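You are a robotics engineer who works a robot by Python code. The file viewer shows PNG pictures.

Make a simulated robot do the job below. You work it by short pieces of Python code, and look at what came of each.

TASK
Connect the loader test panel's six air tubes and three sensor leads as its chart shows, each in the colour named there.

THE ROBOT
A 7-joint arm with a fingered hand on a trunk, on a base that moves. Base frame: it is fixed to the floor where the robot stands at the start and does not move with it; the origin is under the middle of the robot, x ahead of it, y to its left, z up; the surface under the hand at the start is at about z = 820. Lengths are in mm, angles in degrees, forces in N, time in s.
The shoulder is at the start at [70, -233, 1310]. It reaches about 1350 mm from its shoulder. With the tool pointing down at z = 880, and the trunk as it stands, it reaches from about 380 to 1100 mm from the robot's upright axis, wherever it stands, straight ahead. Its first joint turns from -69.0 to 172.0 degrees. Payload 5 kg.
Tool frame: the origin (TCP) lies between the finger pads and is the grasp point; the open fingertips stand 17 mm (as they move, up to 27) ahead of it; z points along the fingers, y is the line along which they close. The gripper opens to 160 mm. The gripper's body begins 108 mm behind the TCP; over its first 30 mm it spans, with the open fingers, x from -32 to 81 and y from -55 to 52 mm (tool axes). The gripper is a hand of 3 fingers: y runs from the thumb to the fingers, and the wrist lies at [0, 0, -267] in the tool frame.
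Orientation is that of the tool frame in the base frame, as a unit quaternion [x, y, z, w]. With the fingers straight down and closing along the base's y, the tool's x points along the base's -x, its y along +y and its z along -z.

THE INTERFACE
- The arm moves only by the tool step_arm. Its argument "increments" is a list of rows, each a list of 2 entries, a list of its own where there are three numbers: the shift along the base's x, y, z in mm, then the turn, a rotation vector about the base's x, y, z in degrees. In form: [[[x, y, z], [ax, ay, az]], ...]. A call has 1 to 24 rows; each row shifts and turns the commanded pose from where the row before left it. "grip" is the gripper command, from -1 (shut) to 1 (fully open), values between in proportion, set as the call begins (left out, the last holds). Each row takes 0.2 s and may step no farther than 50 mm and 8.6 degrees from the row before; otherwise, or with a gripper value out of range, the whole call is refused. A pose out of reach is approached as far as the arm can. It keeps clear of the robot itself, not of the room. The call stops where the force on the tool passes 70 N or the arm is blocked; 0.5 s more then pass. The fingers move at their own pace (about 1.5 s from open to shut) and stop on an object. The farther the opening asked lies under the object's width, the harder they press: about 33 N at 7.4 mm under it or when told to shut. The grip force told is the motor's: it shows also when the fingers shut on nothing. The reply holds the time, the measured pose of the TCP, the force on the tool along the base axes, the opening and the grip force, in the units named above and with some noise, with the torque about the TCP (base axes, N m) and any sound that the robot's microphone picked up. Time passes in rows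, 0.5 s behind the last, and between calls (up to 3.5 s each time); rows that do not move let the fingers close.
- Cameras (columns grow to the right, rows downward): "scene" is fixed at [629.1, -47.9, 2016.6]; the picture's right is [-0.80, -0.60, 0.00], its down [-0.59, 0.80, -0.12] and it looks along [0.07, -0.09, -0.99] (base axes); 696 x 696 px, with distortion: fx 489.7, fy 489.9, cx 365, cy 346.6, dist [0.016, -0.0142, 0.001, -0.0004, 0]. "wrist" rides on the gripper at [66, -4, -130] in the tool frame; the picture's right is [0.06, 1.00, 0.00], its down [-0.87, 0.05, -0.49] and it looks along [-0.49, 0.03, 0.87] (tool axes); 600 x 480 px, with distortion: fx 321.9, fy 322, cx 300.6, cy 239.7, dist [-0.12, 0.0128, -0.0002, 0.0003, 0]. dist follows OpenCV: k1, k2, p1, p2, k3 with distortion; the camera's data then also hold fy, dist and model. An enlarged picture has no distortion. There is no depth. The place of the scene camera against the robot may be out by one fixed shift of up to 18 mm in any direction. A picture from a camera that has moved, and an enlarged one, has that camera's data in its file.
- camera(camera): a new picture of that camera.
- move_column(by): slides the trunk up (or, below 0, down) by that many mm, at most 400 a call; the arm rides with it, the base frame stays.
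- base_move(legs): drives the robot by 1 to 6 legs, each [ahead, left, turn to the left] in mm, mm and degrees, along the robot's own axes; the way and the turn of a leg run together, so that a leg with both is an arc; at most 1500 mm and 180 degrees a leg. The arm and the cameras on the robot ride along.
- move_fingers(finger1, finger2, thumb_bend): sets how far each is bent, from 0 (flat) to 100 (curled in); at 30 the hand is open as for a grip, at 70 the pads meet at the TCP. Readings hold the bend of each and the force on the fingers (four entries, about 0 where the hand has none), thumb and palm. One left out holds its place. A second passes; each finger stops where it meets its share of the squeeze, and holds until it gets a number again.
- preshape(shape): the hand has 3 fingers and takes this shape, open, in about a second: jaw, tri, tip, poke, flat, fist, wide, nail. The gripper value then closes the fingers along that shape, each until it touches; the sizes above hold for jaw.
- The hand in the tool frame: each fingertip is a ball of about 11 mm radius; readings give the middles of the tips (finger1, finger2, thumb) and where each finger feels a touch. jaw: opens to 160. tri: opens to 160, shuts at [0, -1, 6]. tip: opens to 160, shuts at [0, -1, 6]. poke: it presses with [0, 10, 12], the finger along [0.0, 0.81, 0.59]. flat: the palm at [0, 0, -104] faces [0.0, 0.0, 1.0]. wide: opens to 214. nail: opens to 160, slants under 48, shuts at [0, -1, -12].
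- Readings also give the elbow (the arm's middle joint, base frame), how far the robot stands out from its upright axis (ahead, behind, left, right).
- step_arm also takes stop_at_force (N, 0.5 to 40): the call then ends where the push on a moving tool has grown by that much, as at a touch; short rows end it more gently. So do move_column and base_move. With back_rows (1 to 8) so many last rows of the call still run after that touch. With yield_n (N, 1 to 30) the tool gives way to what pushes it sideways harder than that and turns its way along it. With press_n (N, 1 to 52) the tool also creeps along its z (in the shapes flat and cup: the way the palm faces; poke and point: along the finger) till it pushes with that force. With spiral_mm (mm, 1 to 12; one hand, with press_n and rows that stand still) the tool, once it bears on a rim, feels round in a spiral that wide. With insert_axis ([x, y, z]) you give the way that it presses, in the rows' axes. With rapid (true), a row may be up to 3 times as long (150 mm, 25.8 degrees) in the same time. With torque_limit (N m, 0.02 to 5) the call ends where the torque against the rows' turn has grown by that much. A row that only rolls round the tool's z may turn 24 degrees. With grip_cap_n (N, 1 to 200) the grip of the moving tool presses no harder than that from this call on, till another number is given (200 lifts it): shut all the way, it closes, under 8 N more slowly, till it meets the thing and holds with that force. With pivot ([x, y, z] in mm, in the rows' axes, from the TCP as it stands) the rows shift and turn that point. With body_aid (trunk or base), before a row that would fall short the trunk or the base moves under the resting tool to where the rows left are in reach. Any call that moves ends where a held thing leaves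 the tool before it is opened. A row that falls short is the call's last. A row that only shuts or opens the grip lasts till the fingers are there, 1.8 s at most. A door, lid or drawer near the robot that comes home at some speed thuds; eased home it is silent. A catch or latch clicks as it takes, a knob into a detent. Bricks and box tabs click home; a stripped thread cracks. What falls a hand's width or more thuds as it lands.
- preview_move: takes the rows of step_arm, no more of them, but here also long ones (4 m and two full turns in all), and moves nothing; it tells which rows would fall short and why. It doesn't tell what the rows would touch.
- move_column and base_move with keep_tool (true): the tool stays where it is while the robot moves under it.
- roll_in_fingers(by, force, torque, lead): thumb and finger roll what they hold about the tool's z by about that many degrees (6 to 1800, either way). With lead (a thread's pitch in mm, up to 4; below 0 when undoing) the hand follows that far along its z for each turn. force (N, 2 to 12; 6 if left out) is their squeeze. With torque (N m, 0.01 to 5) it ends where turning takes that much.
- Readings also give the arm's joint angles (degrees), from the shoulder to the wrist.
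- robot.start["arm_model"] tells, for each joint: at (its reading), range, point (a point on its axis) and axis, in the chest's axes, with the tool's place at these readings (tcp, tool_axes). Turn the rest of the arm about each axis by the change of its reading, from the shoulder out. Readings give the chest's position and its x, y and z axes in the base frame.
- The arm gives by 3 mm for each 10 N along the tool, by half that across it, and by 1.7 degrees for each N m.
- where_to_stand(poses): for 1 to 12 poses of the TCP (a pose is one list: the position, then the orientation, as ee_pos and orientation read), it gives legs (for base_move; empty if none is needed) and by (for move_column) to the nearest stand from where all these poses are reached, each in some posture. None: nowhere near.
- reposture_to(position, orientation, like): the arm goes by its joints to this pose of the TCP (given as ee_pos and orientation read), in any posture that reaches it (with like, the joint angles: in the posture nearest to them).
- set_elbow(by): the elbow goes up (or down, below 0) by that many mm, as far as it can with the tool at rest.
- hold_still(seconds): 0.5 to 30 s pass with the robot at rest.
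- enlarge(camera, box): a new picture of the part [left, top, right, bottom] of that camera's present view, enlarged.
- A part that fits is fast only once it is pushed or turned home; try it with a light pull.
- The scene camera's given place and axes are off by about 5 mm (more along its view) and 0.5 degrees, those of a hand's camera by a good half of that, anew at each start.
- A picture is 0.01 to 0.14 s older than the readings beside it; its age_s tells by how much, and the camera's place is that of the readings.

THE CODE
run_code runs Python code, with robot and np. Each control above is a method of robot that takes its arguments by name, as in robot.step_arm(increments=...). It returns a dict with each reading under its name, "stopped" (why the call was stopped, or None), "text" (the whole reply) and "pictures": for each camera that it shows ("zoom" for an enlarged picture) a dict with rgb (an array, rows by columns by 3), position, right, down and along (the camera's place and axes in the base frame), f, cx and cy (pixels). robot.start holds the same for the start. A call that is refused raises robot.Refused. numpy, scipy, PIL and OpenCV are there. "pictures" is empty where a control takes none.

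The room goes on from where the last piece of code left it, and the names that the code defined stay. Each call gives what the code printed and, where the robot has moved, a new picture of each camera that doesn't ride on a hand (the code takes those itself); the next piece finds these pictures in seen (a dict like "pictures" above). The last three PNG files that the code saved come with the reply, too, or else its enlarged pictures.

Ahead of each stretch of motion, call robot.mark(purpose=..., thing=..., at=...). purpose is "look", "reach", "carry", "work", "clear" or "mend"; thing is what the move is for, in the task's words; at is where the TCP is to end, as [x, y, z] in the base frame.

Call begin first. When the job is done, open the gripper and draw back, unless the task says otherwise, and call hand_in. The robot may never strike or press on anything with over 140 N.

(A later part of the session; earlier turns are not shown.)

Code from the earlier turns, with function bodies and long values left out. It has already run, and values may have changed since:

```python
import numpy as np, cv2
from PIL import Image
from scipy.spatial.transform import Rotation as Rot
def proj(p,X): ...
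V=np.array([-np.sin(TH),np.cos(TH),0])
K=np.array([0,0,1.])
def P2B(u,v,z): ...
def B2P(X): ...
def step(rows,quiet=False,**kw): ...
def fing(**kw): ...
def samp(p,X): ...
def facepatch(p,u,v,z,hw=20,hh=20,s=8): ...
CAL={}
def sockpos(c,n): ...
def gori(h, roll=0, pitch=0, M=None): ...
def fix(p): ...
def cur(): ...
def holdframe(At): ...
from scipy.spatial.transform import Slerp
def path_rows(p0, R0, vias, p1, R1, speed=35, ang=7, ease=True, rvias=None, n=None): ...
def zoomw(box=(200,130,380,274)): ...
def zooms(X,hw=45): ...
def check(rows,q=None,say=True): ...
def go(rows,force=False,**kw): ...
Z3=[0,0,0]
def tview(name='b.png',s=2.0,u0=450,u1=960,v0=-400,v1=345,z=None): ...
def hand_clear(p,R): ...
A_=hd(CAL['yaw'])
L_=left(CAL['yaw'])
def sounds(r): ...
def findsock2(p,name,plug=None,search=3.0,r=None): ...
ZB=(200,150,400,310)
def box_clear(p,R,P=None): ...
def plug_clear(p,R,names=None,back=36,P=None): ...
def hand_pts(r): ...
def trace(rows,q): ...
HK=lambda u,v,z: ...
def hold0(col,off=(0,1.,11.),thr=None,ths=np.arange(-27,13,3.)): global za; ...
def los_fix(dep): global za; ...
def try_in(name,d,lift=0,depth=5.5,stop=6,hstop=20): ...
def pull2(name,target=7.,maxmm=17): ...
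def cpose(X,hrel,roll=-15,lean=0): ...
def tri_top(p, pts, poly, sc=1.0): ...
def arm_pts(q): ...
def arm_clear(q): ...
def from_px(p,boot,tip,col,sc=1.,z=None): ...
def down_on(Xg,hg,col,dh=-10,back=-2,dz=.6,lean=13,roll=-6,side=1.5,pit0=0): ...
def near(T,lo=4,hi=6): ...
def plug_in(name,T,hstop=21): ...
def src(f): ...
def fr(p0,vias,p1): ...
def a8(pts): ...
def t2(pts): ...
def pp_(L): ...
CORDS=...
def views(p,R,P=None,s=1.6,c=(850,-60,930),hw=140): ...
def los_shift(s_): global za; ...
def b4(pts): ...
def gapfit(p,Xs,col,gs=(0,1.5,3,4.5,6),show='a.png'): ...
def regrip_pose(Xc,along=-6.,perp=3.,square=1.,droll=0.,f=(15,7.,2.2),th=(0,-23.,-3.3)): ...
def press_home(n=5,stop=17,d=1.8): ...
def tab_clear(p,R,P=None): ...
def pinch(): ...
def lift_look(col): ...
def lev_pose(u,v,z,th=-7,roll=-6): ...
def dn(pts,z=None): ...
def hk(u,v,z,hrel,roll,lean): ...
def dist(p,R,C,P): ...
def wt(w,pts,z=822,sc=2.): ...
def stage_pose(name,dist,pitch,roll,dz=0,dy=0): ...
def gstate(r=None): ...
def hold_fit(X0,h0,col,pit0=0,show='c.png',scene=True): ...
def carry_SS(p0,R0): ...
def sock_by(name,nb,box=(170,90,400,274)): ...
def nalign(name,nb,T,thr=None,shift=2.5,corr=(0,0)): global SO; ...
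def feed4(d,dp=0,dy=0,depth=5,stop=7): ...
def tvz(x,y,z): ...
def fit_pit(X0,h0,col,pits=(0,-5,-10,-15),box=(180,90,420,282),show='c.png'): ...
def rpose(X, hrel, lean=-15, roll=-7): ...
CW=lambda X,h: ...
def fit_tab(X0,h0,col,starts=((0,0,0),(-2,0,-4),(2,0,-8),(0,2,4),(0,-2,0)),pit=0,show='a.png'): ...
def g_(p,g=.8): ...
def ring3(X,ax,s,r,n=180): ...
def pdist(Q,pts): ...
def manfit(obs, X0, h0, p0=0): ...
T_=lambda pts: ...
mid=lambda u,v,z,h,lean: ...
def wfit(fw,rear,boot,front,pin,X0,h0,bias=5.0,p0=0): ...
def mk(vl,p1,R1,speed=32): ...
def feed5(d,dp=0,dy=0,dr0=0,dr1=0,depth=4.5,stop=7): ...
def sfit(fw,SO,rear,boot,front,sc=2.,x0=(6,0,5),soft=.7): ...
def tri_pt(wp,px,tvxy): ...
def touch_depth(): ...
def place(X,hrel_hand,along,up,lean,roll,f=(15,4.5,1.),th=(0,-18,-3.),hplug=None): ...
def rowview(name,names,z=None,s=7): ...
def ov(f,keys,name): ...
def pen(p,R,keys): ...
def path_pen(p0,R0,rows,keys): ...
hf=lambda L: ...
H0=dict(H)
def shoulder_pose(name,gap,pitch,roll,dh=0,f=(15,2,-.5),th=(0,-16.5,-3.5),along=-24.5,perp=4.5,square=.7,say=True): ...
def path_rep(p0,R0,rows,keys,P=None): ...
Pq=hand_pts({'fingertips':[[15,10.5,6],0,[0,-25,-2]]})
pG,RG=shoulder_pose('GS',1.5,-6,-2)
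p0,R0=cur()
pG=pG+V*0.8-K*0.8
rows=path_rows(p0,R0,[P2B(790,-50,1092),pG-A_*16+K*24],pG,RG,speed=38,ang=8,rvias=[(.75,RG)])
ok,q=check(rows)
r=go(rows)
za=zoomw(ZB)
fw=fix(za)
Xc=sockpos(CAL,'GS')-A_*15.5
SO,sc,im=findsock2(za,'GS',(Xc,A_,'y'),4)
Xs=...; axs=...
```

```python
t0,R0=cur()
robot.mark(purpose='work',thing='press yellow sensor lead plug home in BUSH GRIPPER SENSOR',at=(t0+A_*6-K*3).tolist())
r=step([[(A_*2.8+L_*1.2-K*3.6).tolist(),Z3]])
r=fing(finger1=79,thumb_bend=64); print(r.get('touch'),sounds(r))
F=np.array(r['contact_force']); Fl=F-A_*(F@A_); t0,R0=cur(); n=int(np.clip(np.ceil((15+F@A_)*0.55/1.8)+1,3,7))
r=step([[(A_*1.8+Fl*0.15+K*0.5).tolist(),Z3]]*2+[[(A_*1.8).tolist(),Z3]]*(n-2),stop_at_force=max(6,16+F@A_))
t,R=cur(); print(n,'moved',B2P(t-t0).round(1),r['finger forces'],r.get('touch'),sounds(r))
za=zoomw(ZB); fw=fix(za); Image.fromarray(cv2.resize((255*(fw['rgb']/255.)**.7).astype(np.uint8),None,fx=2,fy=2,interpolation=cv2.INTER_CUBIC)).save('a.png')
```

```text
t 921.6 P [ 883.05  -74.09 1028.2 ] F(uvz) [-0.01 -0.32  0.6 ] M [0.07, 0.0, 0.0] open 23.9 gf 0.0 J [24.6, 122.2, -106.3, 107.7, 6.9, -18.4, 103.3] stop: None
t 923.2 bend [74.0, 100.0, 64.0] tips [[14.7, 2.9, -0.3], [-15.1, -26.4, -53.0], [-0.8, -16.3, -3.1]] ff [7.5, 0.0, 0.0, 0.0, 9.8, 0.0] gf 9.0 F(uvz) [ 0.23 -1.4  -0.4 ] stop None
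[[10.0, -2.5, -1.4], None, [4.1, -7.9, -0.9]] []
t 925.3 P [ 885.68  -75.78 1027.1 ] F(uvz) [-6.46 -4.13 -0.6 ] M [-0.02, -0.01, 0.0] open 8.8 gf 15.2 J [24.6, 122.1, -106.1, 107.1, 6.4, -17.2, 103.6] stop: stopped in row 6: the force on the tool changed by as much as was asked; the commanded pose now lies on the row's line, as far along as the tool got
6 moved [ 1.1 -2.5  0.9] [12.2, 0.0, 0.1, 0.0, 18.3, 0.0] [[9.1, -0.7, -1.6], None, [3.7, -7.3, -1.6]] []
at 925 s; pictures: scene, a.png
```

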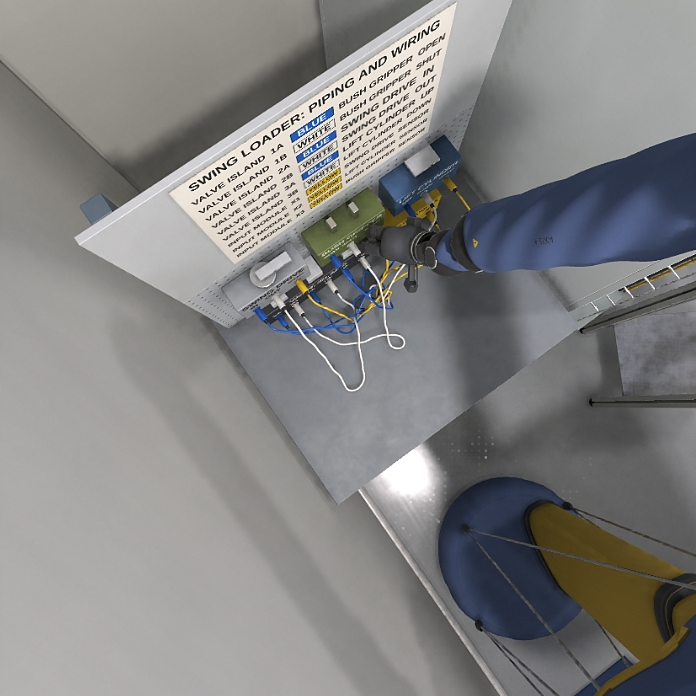

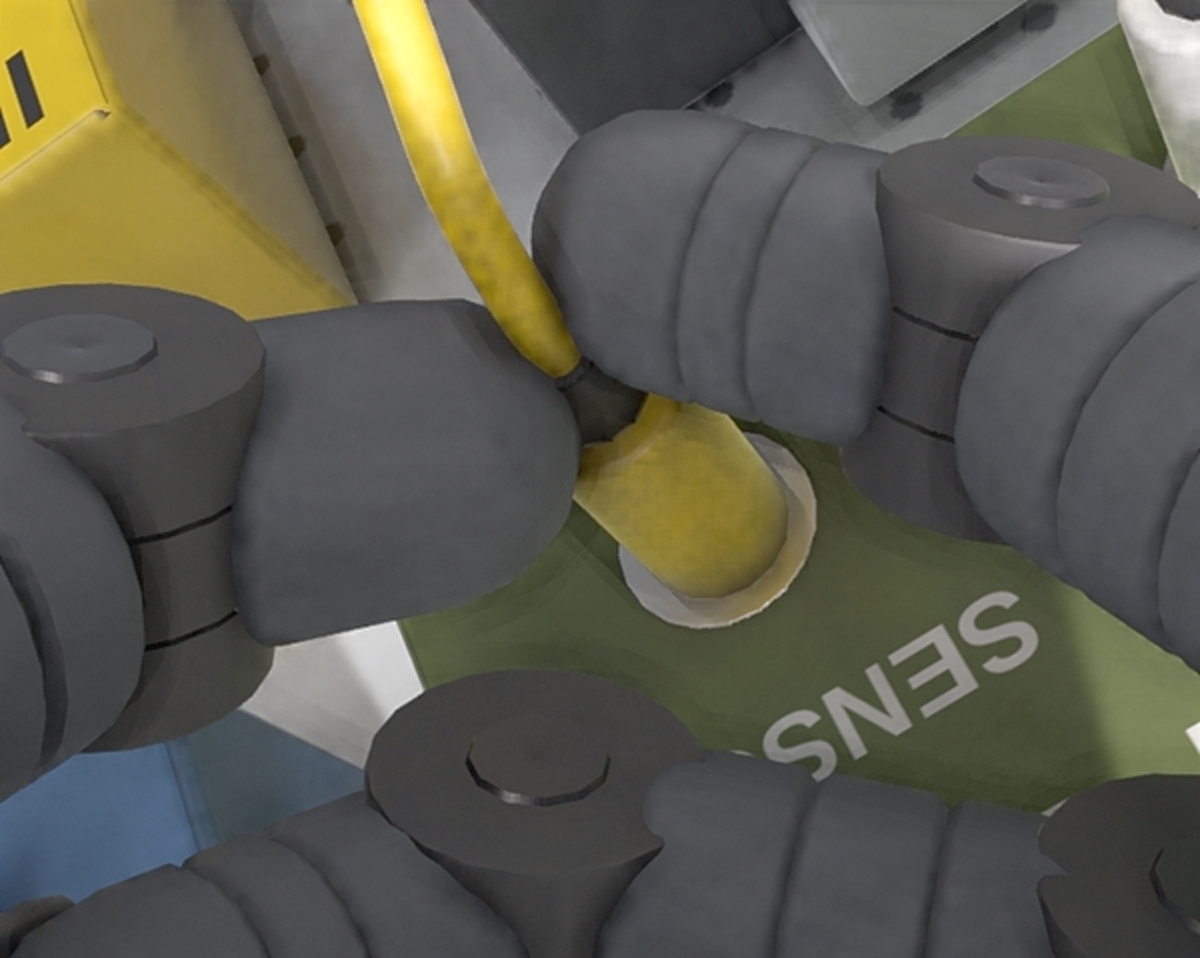

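```python
robot.mark(purpose='clear',thing='yellow sensor lead at BUSH GRIPPER SENSOR',at=(cur()[0]-A_*16+K*24).tolist())
r=fing(finger1=70,thumb_bend=59); print(sounds(r))
za=zoomw(ZB); fw=fix(za); Image.fromarray(cv2.resize((255*(fw['rgb']/255.)**.7).astype(np.uint8),None,fx=2,fy=2,interpolation=cv2.INTER_CUBIC)).save('a.png')
im=facepatch(fw,*B2P(SO),hw=14,hh=14,s=20); Image.fromarray((255*(im/255.)**.6).astype(np.uint8)).save('c.png')
```

```text
t 926.3 bend [69.0, 100.0, 60.0] tips [[14.7, 11.1, 7.1], [-15.1, -26.4, -53.0], [0.2, -25.3, -3.4]] ff [0.0, 0.1, 0.0, 0.0, 0.1, 0.1] gf 0.1 F(uvz) [0.07 0.13 0.2 ] stop None
[]
at 926 s; pictures: scene, a.png, c.png
```

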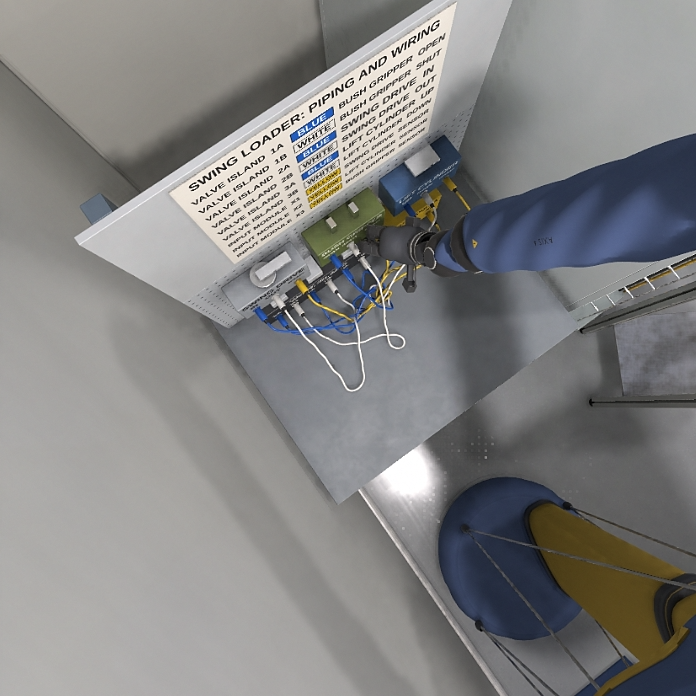

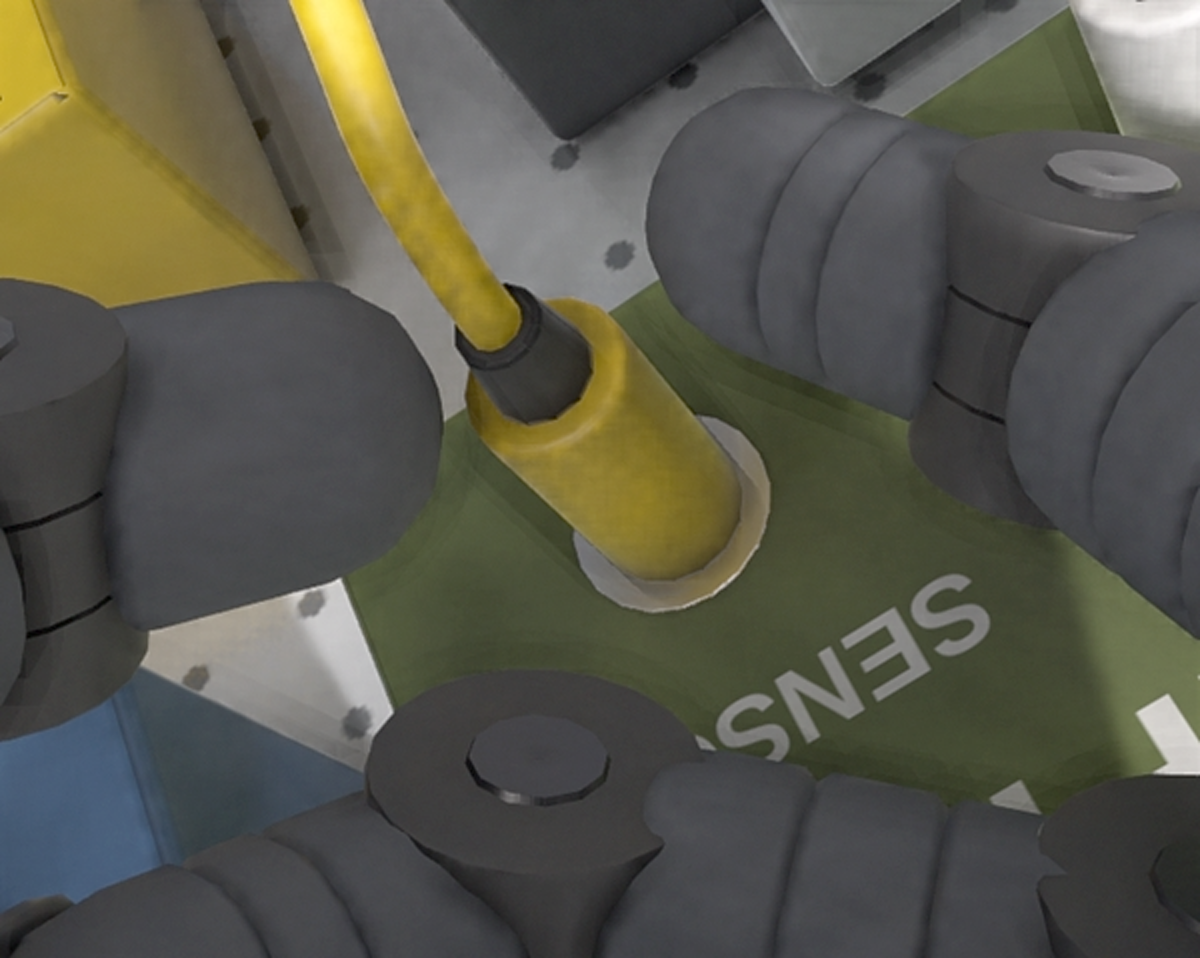

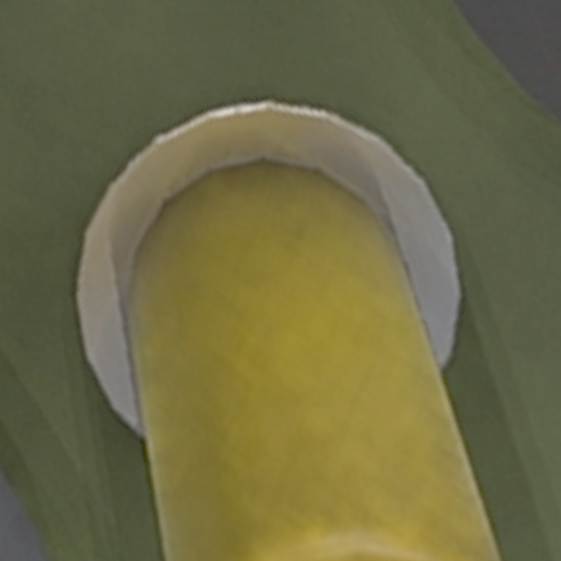

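```python
p0,R0=cur()
for roll in (-6,-12):
    pL,RL=shoulder_pose('LS',1.3,-6,roll); pL=pL+V*1.2-K*3.5+A_*1
    rows=path_rows(p0,R0,[p0+K*22-A_*14,P2B(850,-165,1075),pL-A_*15+K*26],pL,RL,speed=38,ang=8,rvias=[(.1,R0),(.8,RL)])
    path_rep(p0,R0,rows,['SHUT','DOWN','UP','LS'],Pq); ok,q=check(rows); trace(rows,None)
```

```text
LS -6 -6 sq -1.9 [ 882. -264. 1032.] [[-24.7, 12.3, 3.0], [-24.3, -11.5, 5.9]] (12.9, 'f1d') {'LS': (3.0, 'thtip'), 'DOWN': (11.7, 'f1d')} wall 55 wrist [ 734. -273. 1254.] 
      {'DOWN': (14, 'f1d'), 'LS': (1, 'thtip')}
0 [ 882.  -72. 1037.] (18.9, 'f1d') {'GS': (1.3, 'thtip'), 'SHUT': (17.4, 'f1d')} {'SHUT': (15, 'f1d')}
0 [ 876.  -72. 1046.] (24.7, 'f1d') {'GS': (9.3, 'thtip'), 'SHUT': (24.5, 'f1tip')} {}
1 [ 867.  -85. 1055.] (33.7, 'f1d') {'GS': (16.8, 'f1tip')} {}
6 [ 870. -254. 1053.] (30.6, 'f1d') {'LS': (16.1, 'thtip'), 'DOWN': (23.0, 'f1tip')} {'LS': (15, 'thtip')}
6 [ 876. -265. 1042.] (24.7, 'f1d') {'LS': (9.7, 'f1tip'), 'DOWN': (20.6, 'f1d')} {'DOWN': (17, 'f1d'), 'LS': (7, 'thtip')}
7 [ 880. -264. 1035.] (20.8, 'f1d') {'LS': (4.9, 'thtip'), 'DOWN': (13.9, 'f1d')} {'DOWN': (13, 'f1d'), 'LS': (2, 'thtip')}
7 [ 883. -263. 1029.] (14.9, 'f2m') {'LS': (0.9, 'thtip'), 'DOWN': (8.3, 'f1d')} {'DOWN': (13, 'f1d'), 'LS': (0, 'thtip')}
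sim: rows 8 margin 18 clear 49 ok True end [  30.  123. -127.  100.   20.  -11.   97.] elbow [ 549. -197. 1731.]
     [  24.  124. -105.  110.    6.  -18.  103.] 23 152 [ 551. -165. 1758.]
     [  25.  129. -115.  110.   13.  -15.   98.] 18 130 [ 524. -183. 1789.]
     [  29.  124. -126.  101.   20.  -11.   97.] 21 49 [ 542. -199. 1744.]
     [  30.  123. -127.  100.   20.  -11.   97.] 20 51 [ 549. -197. 1731.]
LS -6 -12 sq -2.5 [ 882. -263. 1032.] [[-24.7, 12.6, 1.7], [-24.3, -10.8, 7.1]] (12.9, 'f2m') {'LS': (3.0, 'thtip'), 'DOWN': (7.2, 'f1d')} wall 60 wrist [ 734. -250. 1254.] 
      {'DOWN': (11, 'f1d'), 'LS': (1, 'thtip')}
0 [ 882.  -72. 1037.] (18.9, 'f1d') {'GS': (1.3, 'thtip'), 'SHUT': (17.4, 'f1d')} {'SHUT': (15, 'f1d')}
0 [ 876.  -72. 1046.] (24.6, 'f1d') {'GS': (9.3, 'thtip'), 'SHUT': (24.5, 'f1tip')} {}
1 [ 867.  -85. 1055.] (33.6, 'f1d') {'GS': (16.6, 'f1tip')} {}
6 [ 870. -253. 1053.] (30.8, 'f1d') {'LS': (17.6, 'thtip'), 'DOWN': (21.4, 'f1tip')} {'LS': (16, 'thtip')}
6 [ 876. -264. 1041.] (24.9, 'f1d') {'LS': (8.8, 'f1tip'), 'DOWN': (16.0, 'f1d')} {'DOWN': (12, 'f1d'), 'LS': (8, 'thtip')}
7 [ 880. -263. 1035.] (20.7, 'f2m') {'LS': (5.0, 'thtip'), 'DOWN': (9.4, 'f1d')} {'DOWN': (10, 'f1d'), 'LS': (2, 'thtip')}
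7 [ 883. -262. 1029.] (14.1, 'f2m') {'LS': (0.5, 'thtip'), 'DOWN': (3.7, 'f1d')} {'DOWN': (10, 'f1d'), 'LS': (0, 'thtip')}
sim: rows 8 margin 19 clear 79 ok True end [  26.  122. -122.  101.   14.  -15.   97.] elbow [ 557. -176. 1737.]
     [  24.  124. -105.  110.    6.  -18.  103.] 23 152 [ 551. -165. 1758.]
     [  23.  128. -112.  111.   10.  -17.   98.] 19 148 [ 527. -171. 1792.]
     [  25.  124. -122.  103.   14.  -15.   96.] 23 79 [ 550. -177. 1749.]
     [  26.  122. -122.  101.   14.  -15.   97.] 25 80 [ 557. -176. 1737.]
at 926 s; pictures: none, as the robot has not moved
```

```python
p0,R0=cur()
pL,RL=shoulder_pose('LS',1.2,-6,-8,say=False); pL=pL-V*0.3-K*2.5+A_*0.5
rows=path_rows(p0,R0,[p0+K*22-A_*14,P2B(850,-165,1075),pL-A_*15+K*26],pL,RL,speed=36,ang=8,rvias=[(.1,R0),(.8,RL)])
robot.mark(purpose='reach',thing='yellow sensor lead plug in LIFT CYLINDER SENSOR',at=pL.tolist())
r=go(rows); print(r['finger forces'],sounds(r))
za=zoomw(ZB); fw=fix(za); Image.fromarray(cv2.resize((255*(fw['rgb']/255.)**.7).astype(np.uint8),None,fx=2,fy=2,interpolation=cv2.INTER_CUBIC)).save('a.png')
Xc=sockpos(CAL,'LS')-A_*15.2
SO,sc,im=findsock2(za,'LS',(Xc,A_,'y'),4); print(B2P(SO),B2P(sockpos(CAL,'LS')),sc); Image.fromarray(im).save('b.png')
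```

```text
sim: rows 9 margin 18 clear 58 ok True end [  29.  123. -126.  100.   18.  -12.   97.] elbow [ 551. -191. 1734.]
t 928.6 P [ 880.71 -266.19 1032.8 ] F(uvz) [-0.58 -0.5  -0.3 ] M [0.01, -0.01, 0.0] open 24.6 gf 0.1 J [28.4, 122.7, -125.6, 100.3, 18.1, -12.7, 96.9] stop: None
[0.1, 0.0, 0.1, 0.0, 0.0, 0.0] []
[ 912.61 -266.17 1022.24] [ 912.61 -266.37 1023.82] 0.4312445756414526
at 929 s; pictures: scene, a.png, b.png
```

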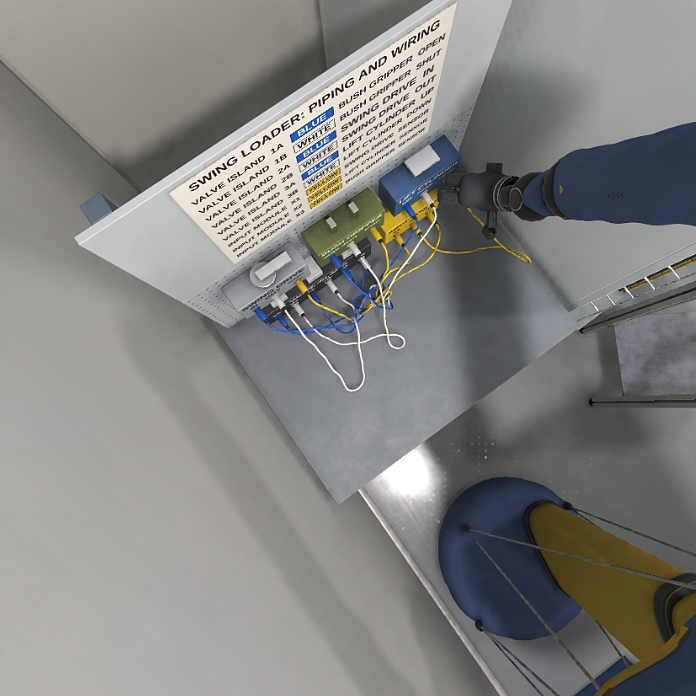

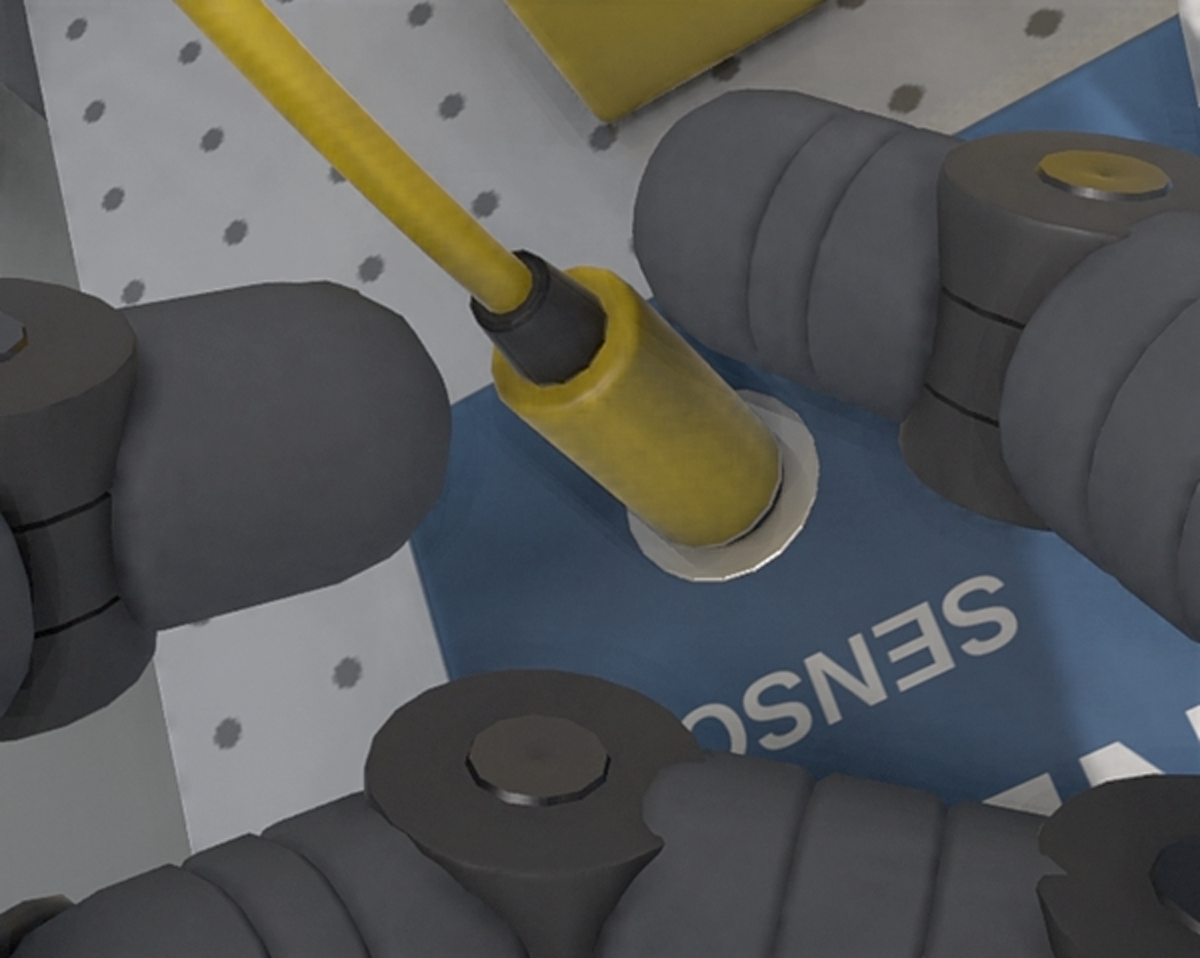

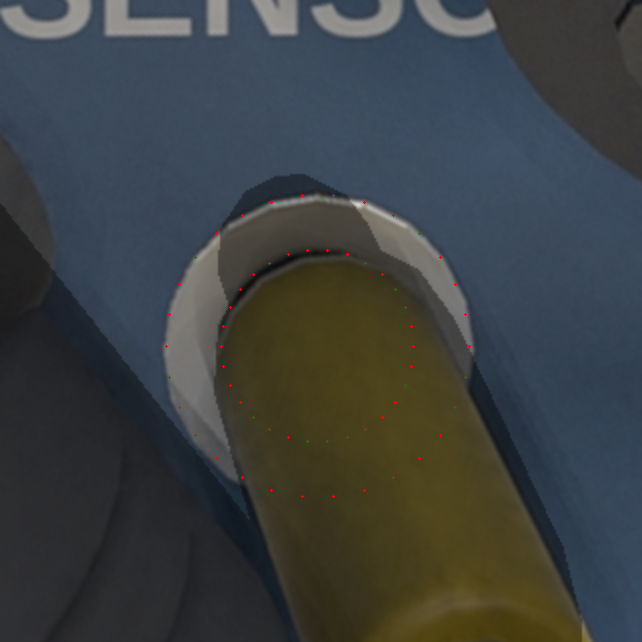

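```python
s,Xs,axs=sfit(fw,SO,[(492,365),(500,396),(568,268),(595,266),(616,274)],(507,290),[(672,540),(705,548),(742,536),(770,506),(781,465)],x0=(1.3,0,3),soft=.3)
pn,Rn=regrip_pose(Xs-axs*24.5,0,4.5,0,0,f=(15,2,-.5),th=(0,-16.5,-3.5))
t0,R0=cur(); dv=pn-t0-A_*1.0+K*0.8; print(B2P(dv)); assert np.linalg.norm(dv)<8 and s[0]<2.5
robot.mark(purpose='work',thing='press yellow sensor lead plug home in LIFT CYLINDER SENSOR',at=(t0+dv+A_*3).tolist())
r=step([[dv.tolist(),Z3]])
r=fing(finger1=79,thumb_bend=64); print(r.get('touch'),sounds(r))
F=np.array(r['contact_force']); Fl=F-A_*(F@A_); t0,R0=cur()
r=step([[(A_*1.8+Fl*0.15+K*0.5).tolist(),Z3]]*2+[[(A_*1.8).tolist(),Z3]]*3,stop_at_force=max(6,14+F@A_))
t,R=cur(); print('moved',B2P(t-t0).round(1),r['finger forces'],r.get('touch'),sounds(r))
za=zoomw(ZB); fw=fix(za); Image.fromarray(cv2.resize((255*(fw['rgb']/255.)**.7).astype(np.uint8),None,fx=2,fy=2,interpolation=cv2.INTER_CUBIC)).save('a.png')
```

```text
gap,yaw,pitch,offs [ 1.   4.   4.7 -0.1 -0.2] rms 0.14
  balls F,T [[-16.7, 18.3, 1.7], [-29.9, -19.7, 5.5]]
square by -0.5 move [ 1.4  0.5 -4. ] [array([-0.2, 12.6,  2.6]), array([  0.2, -11.1,   6.3])] (14.4, 'f2m') {'LS': (-2.1, 'thtip'), 'DOWN': (11.0, 'f1d')} {'W3': (15, 'f1d'), 'LS': (3, 'thtip'), 'DOWN': (17, 'f1d')}
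[ 0.44  0.46 -3.18]
t 929.1 P [ 882.68 -265.46 1028.5 ] F(uvz) [ 0.22 -0.35 -0.7 ] M [0.02, -0.04, 0.0] open 24.6 gf 0.1 J [28.6, 122.3, -125.7, 100.0, 18.0, -12.9, 97.0] stop: None
t 930.2 bend [74.0, 100.0, 64.0] tips [[14.6, 2.1, -0.3], [-15.1, -26.4, -53.0], [0.1, -15.9, -4.0]] ff [7.9, 0.0, 0.0, 0.1, 8.0, 0.0] gf 7.6 F(uvz) [ 0.14 -1.11  0.1 ] stop None
[[9.6, -4.1, 1.2], None, [6.1, -9.1, 0.2]] []
t 932.1 P [ 884.64 -265.68 1030.1 ] F(uvz) [-5.49 -0.89 -0.3 ] M [0.03, 0.03, -0.01] open 8.3 gf 12.7 J [28.5, 122.3, -125.3, 99.5, 17.5, -11.8, 97.5] stop: stopped in row 5: the force on the tool changed by as much as was asked; the commanded pose now lies on the row's line, as far along as the tool got
moved [2.4 0.2 0.1] [13.4, 0.0, 0.0, 0.0, 12.4, 0.0] [[10.1, -3.5, 0.4], None, [4.9, -8.0, -1.5]] []
at 932 s; pictures: scene, a.png
```

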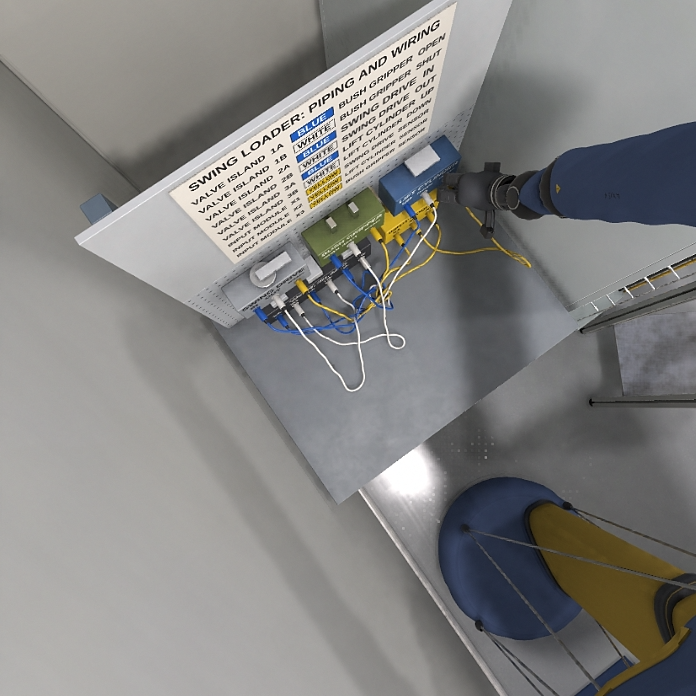

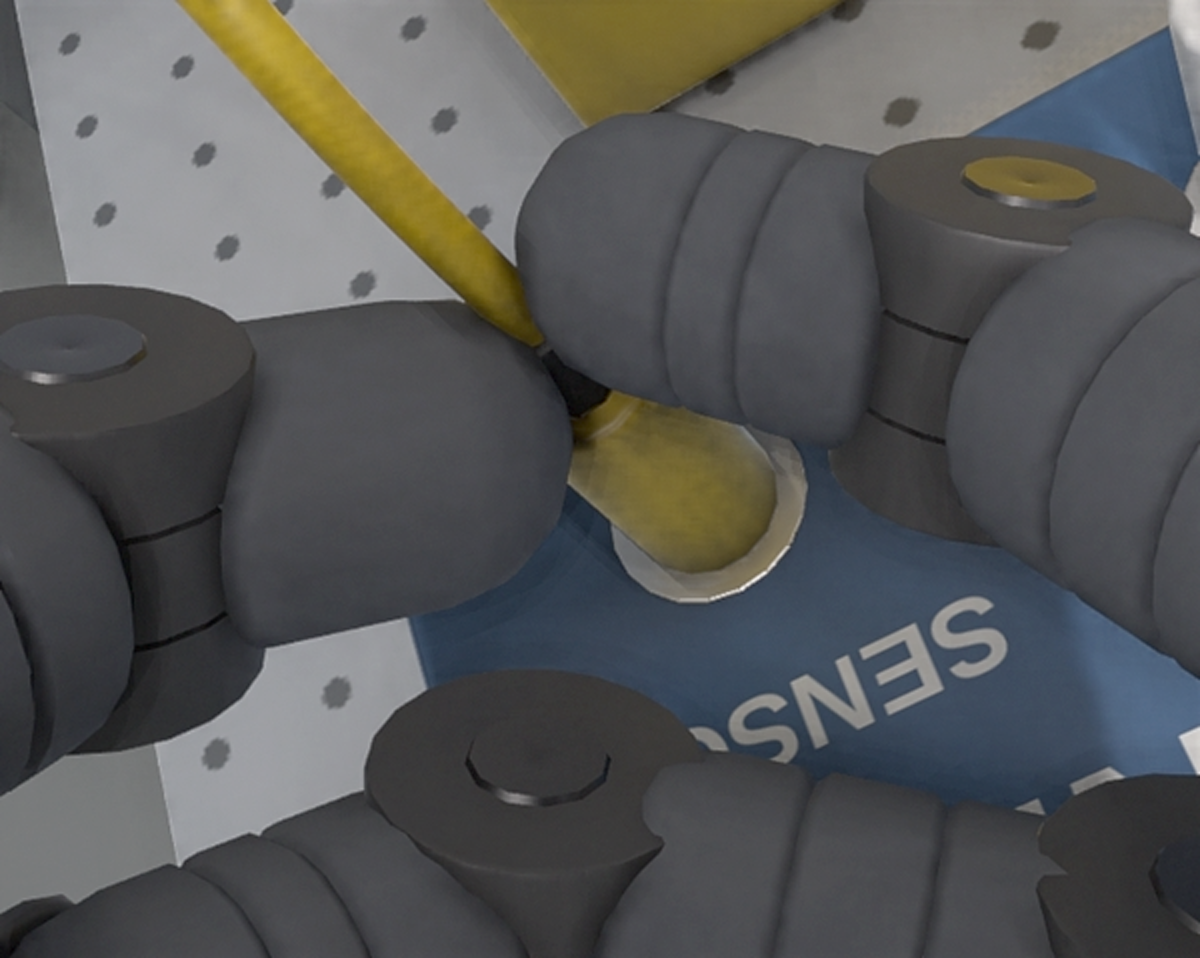

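```python
p0,R0=cur()
pm=P2B(800,-165,1100); pe,Re=mid(680,20,1125,3,0)
Rm=Slerp([0,1],Rot.concatenate([R0,Re]))(0.4)
ra=path_rows(p0,R0,[p0+K*22-A_*14],pm,Rm,speed=36,ang=8,rvias=[(.15,R0)]); rb=path_rows(pm,Rm,[],pe,Re,speed=36,ang=8)
ok,q=check(ra); ok2,q2=check(rb,q); assert ok and ok2
path_rep(p0,R0,ra,['SHUT','DOWN','UP','LS','GS'],Pq)
print([B2P(pm+Rm.apply(x)).round().tolist() for x in ([15,101,17],[0,-104,17])])
robot.mark(purpose='clear',thing='loader test panel, all tubes and leads connected',at=pe.tolist())
fing(finger1=70,thumb_bend=59)
r=go(ra); print(sounds(r))
r=go(rb,grip=1); print(sounds(r)); print(r['text'])
o=tview('b.png')
rowview('a.png',['IN','OUT','SS','OPEN','SHUT','GS','UP','DOWN','LS','1A','1B','2A','2B','3A','3B','X1','X2','X3'],s=6)
Image.fromarray(cv2.resize(robot.camera(camera='wrist')['pictures']['wrist']['rgb'][::-1,::-1],None,fx=2,fy=2,interpolation=cv2.INTER_CUBIC)).save('c.png')
```

```text
sim: rows 6 margin 15 clear 60 ok True end [  22.  132. -116.  117.   19.  -17.   89.] elbow [ 505. -181. 1820.]
sim: rows 8 margin 8 clear 127 ok True end [  20.  136. -103.  136.   17.  -29.   82.] elbow [ 483. -164. 1857.]
0 [ 880. -266. 1036.] (20.2, 'f1d') {'LS': (5.9, 'f1tip'), 'DOWN': (14.4, 'f1d')} {'DOWN': (15, 'f1d'), 'LS': (4, 'thtip')}
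0 [ 875. -266. 1045.] (25.4, 'f1d') {'LS': (9.3, 'f1tip'), 'DOWN': (22.7, 'f1d')} {'DOWN': (18, 'f1d'), 'LS': (11, 'thtip')}
1 [ 865. -261. 1057.] (36.1, 'f1d') {'LS': (23.9, 'f1tip')} {}
[[834.0, -68.0, 1114.0], [772.0, -254.0, 1050.0]]
t 933.1 bend [68.0, 100.0, 59.0] tips [[15.6, 12.9, 6.7], [-15.1, -26.4, -53.0], [-0.1, -26.1, -2.3]] ff [0.1, 0.0, 0.1, 0.0, 0.0, 0.0] gf 0.1 F(uvz) [ 0.69 -0.52  0.3 ] stop None
sim: rows 6 margin 15 clear 57 ok True end [  22.  132. -116.  117.   19.  -17.   89.] elbow [ 504. -183. 1819.]
t 934.8 P [ 799.66 -164.76 1103.9 ] F(uvz) [-0.2  -0.38  0.8 ] M [0.0, 0.02, -0.05] open 23.9 gf 0.1 J [23.0, 132.3, -116.4, 117.4, 18.6, -17.5, 88.3] stop: None
[]
sim: rows 8 margin 7 clear 126 ok True end [  20.  136. -104.  137.   17.  -30.   81.] elbow [ 480. -170. 1856.]
t 937.5 P [ 683.47   16.17 1139.  ] F(uvz) [-0.73 -0.02 -0.8 ] M [0.01, 0.0, 0.01] open 159.3 gf 0.1 J [20.2, 136.1, -103.4, 136.5, 16.8, -29.6, 81.5] stop: None
[]
clock: 937.5
ee_pos: [656.7, -190.1, 1139.0]
orientation: [0.293, 0.902, 0.126, 0.291]
contact_force: [-0.7, 0.2, -0.8]
moment: [0.01, 0.0, 0.01]
opening: 159.3
grip_force: 0.1
shape: tip
bend: [30.0, 30.0, 30.0]
finger forces: [0.0, 0.0, 0.0, 0.0, 0.1, 0.1]
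fingertips: [[15.3, 89.7, 5.4], [-15.6, 90.0, 6.4], [-0.1, -91.8, 4.9]]
joint angles: [20.2, 136.1, -103.4, 136.5, 16.8, -29.6, 81.5]
elbow: [409.1, -293.3, 1855.0]
joints allow a turn about the tool's z of: [90.0, -250.0]
trunk travel left (down, up): [-894.0, 46.0]
robot x, y, heading: [-137.3, 61.5, 63.1]
stands out: [280.0, 280.0, 280.0, 858.0]
chest position: [-131.1, 58.8, 1502.6]
chest axes: [[0.4544, 0.8908, 0.0], [-0.8908, 0.4544, 0.0059], [0.0053, -0.0027, 1.0]]
stops so far: 1
at 937 s; pictures: scene, b.png, a.png, c.png
```

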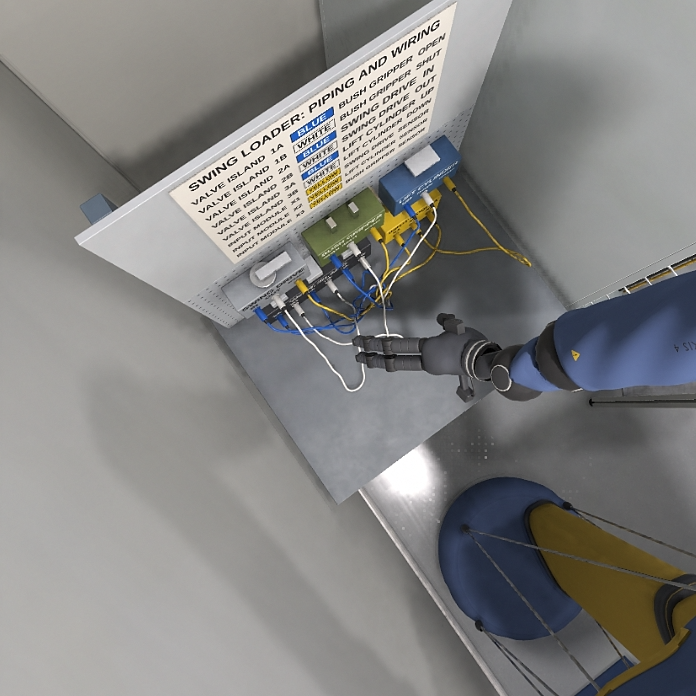

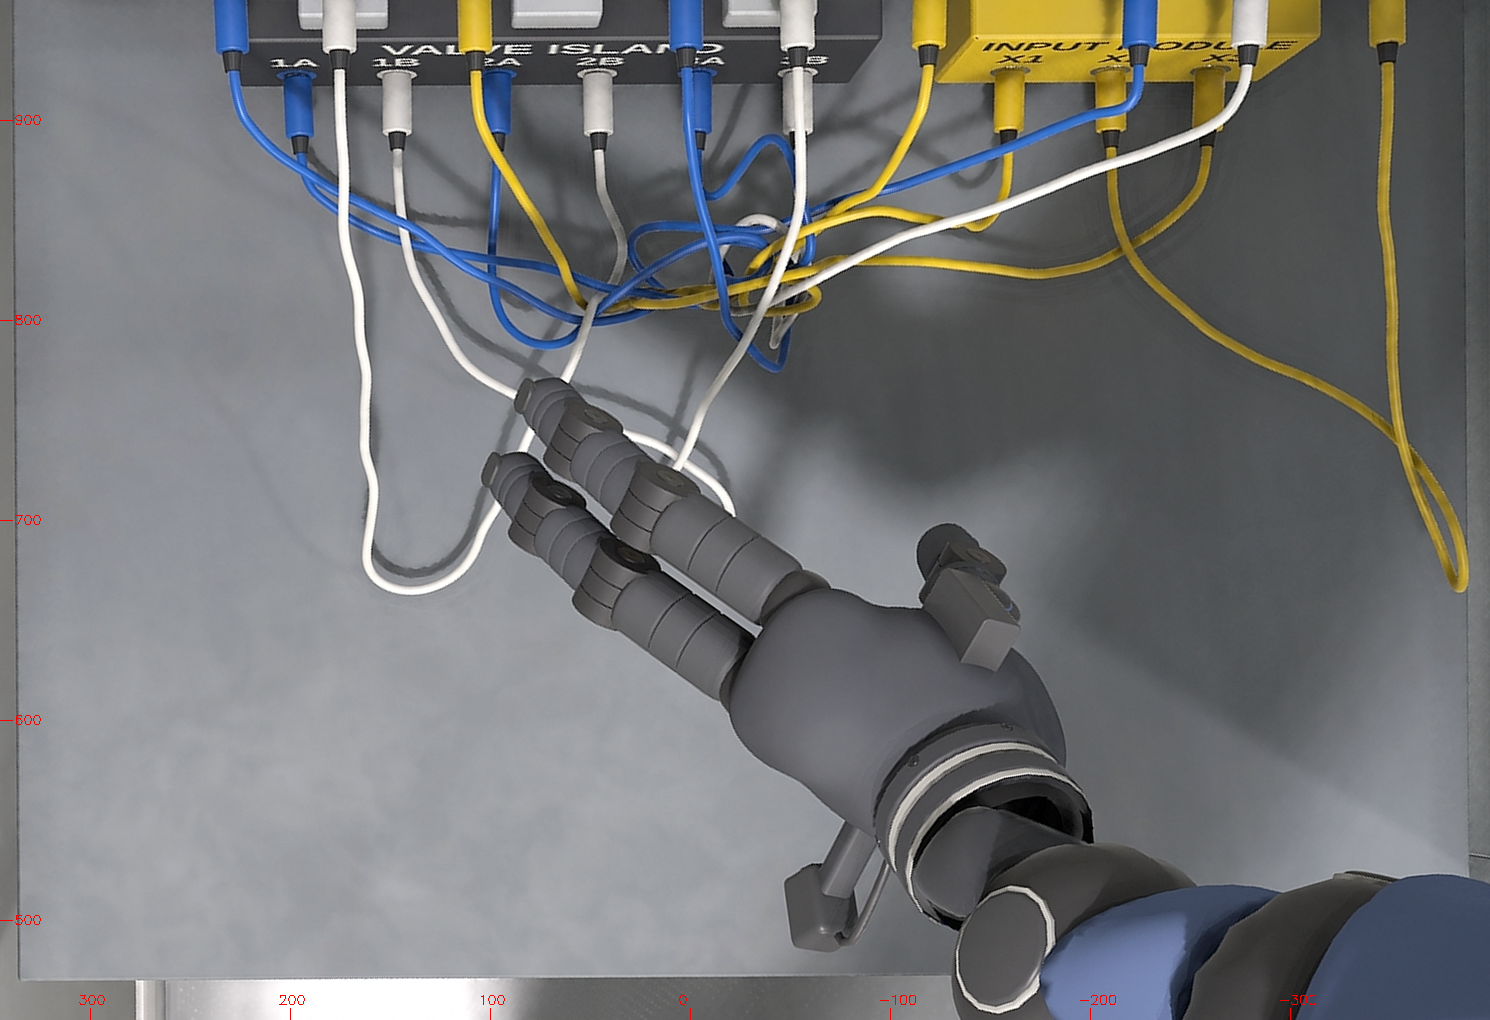

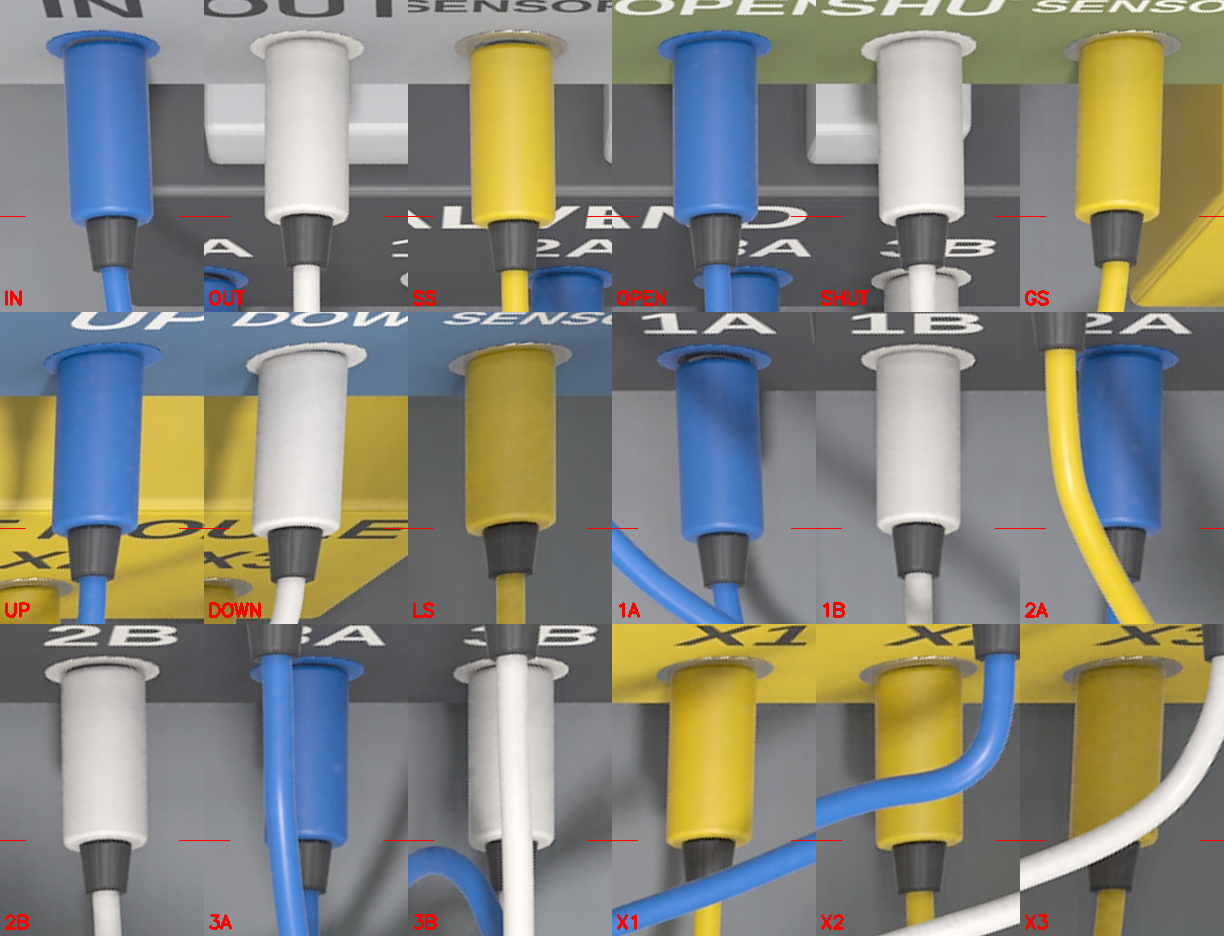

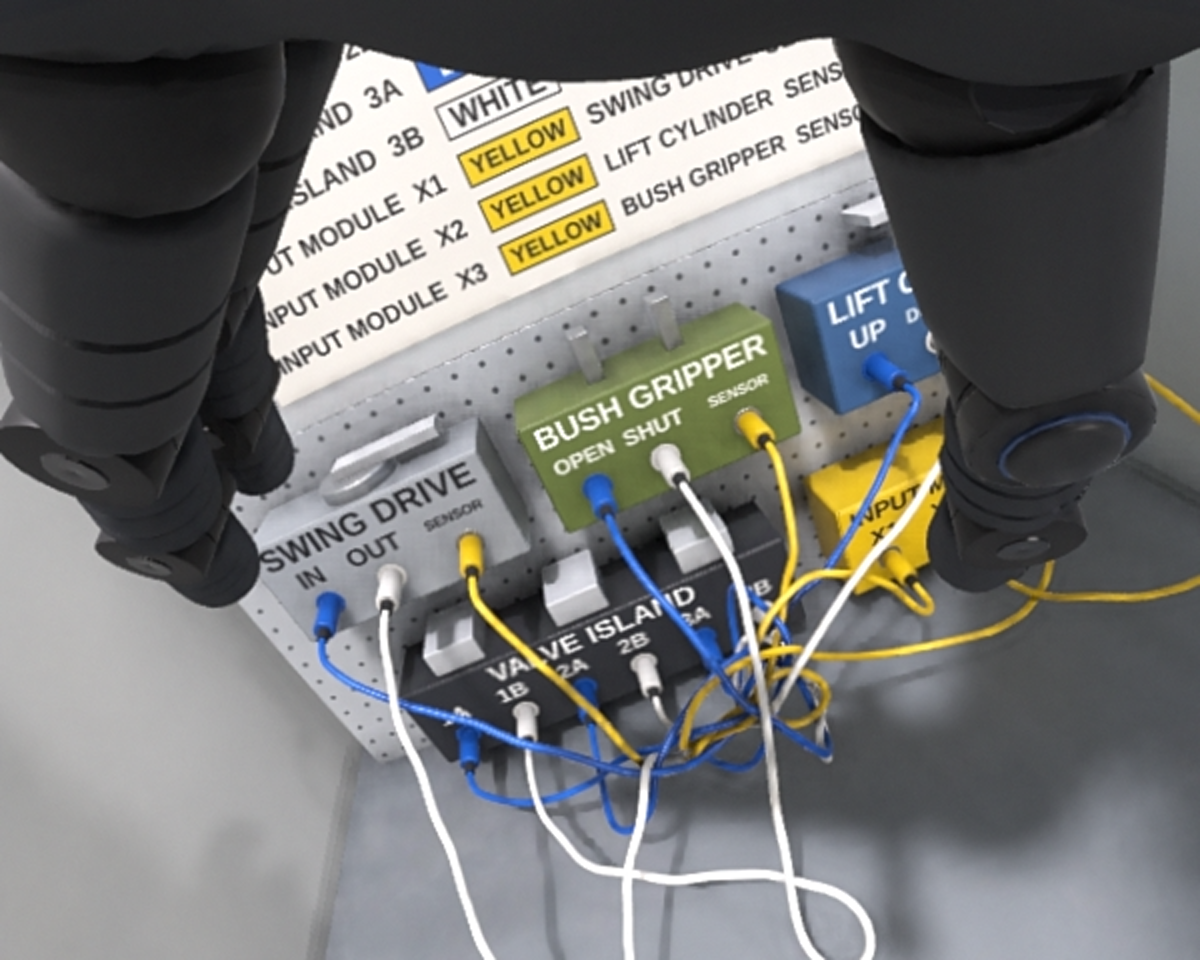

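```python
w=fix(robot.camera(camera='wrist')['pictures']['wrist']); ims=[]
for n in ('1A','1B','2B'):
    q=proj(w,sockpos(CAL,n)-A_*10)[0]; x0=int(q[0]-50); y0=int(q[1]-40); z=fix(zoomw((x0,y0,x0+100,y0+80)))
    im=facepatch(z,*B2P(sockpos(CAL,n)-K*8),hw=18,hh=24,s=11); zs=fix(zooms(sockpos(CAL,n)-A_*12,14)); sp=sockpos(CAL,n); s=11
    vv,uu=np.meshgrid(np.arange(18,-18.01,-1/s),np.arange(8,-40,-1/s)); im2=samp(zs,sp+uu[...,None]*A_+vv[...,None]*L_)
    ims.append((255*(np.vstack([im,im2[:,:im.shape[1]]])/255.)**.6).astype(np.uint8))
Image.fromarray(np.hstack(ims)).save('a.png'); print(B2P(w['position']),B2P(seen['scene']['position']))
```

```text
[ 555.23    5.04 1209.69] [ 614.39  143.49 2016.6 ]
at 937 s; pictures: a.png
```

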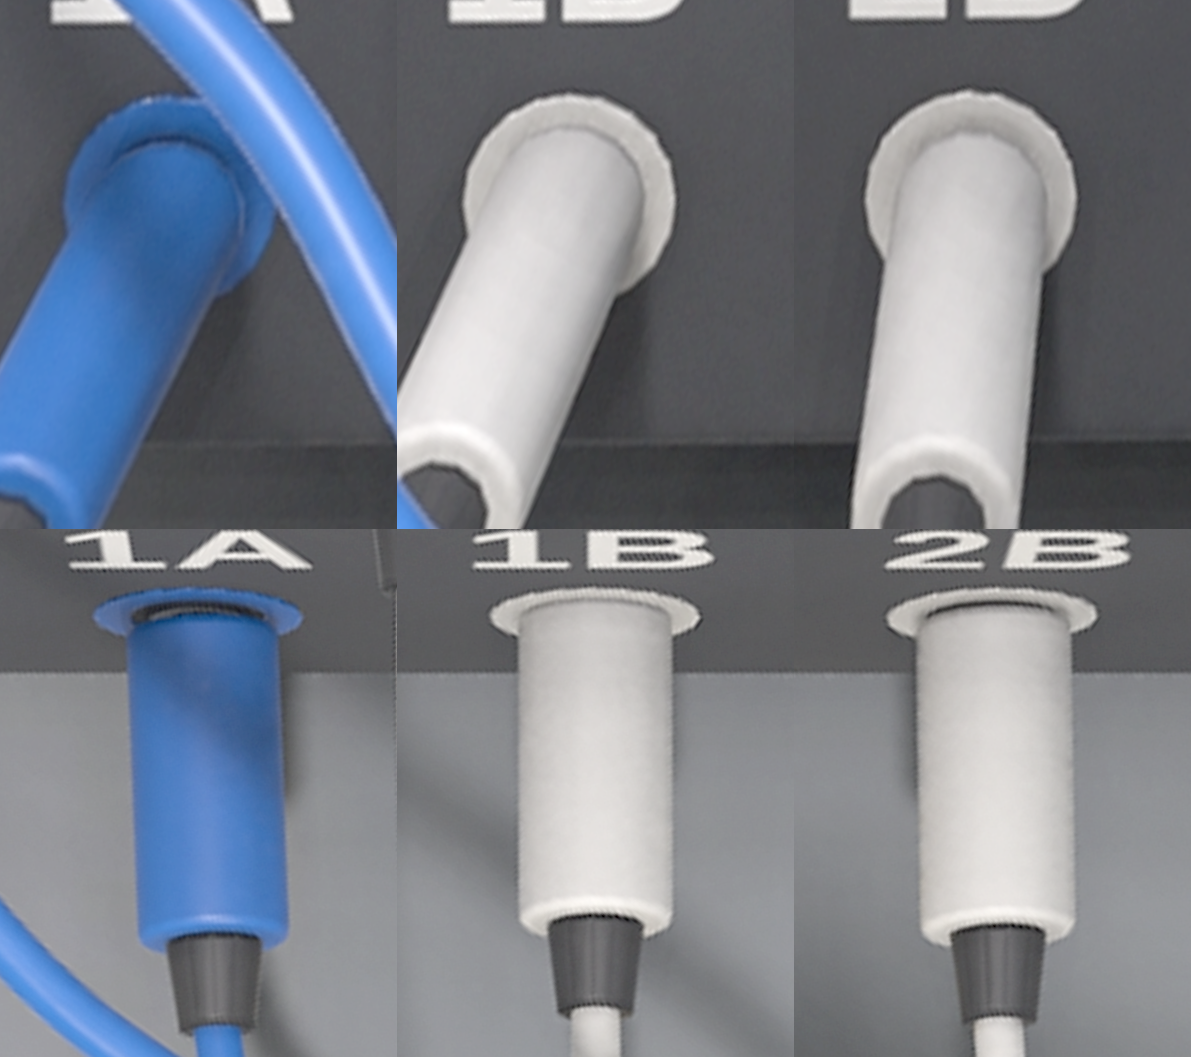

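Request:
hand_in()

```text
Handed in.
```

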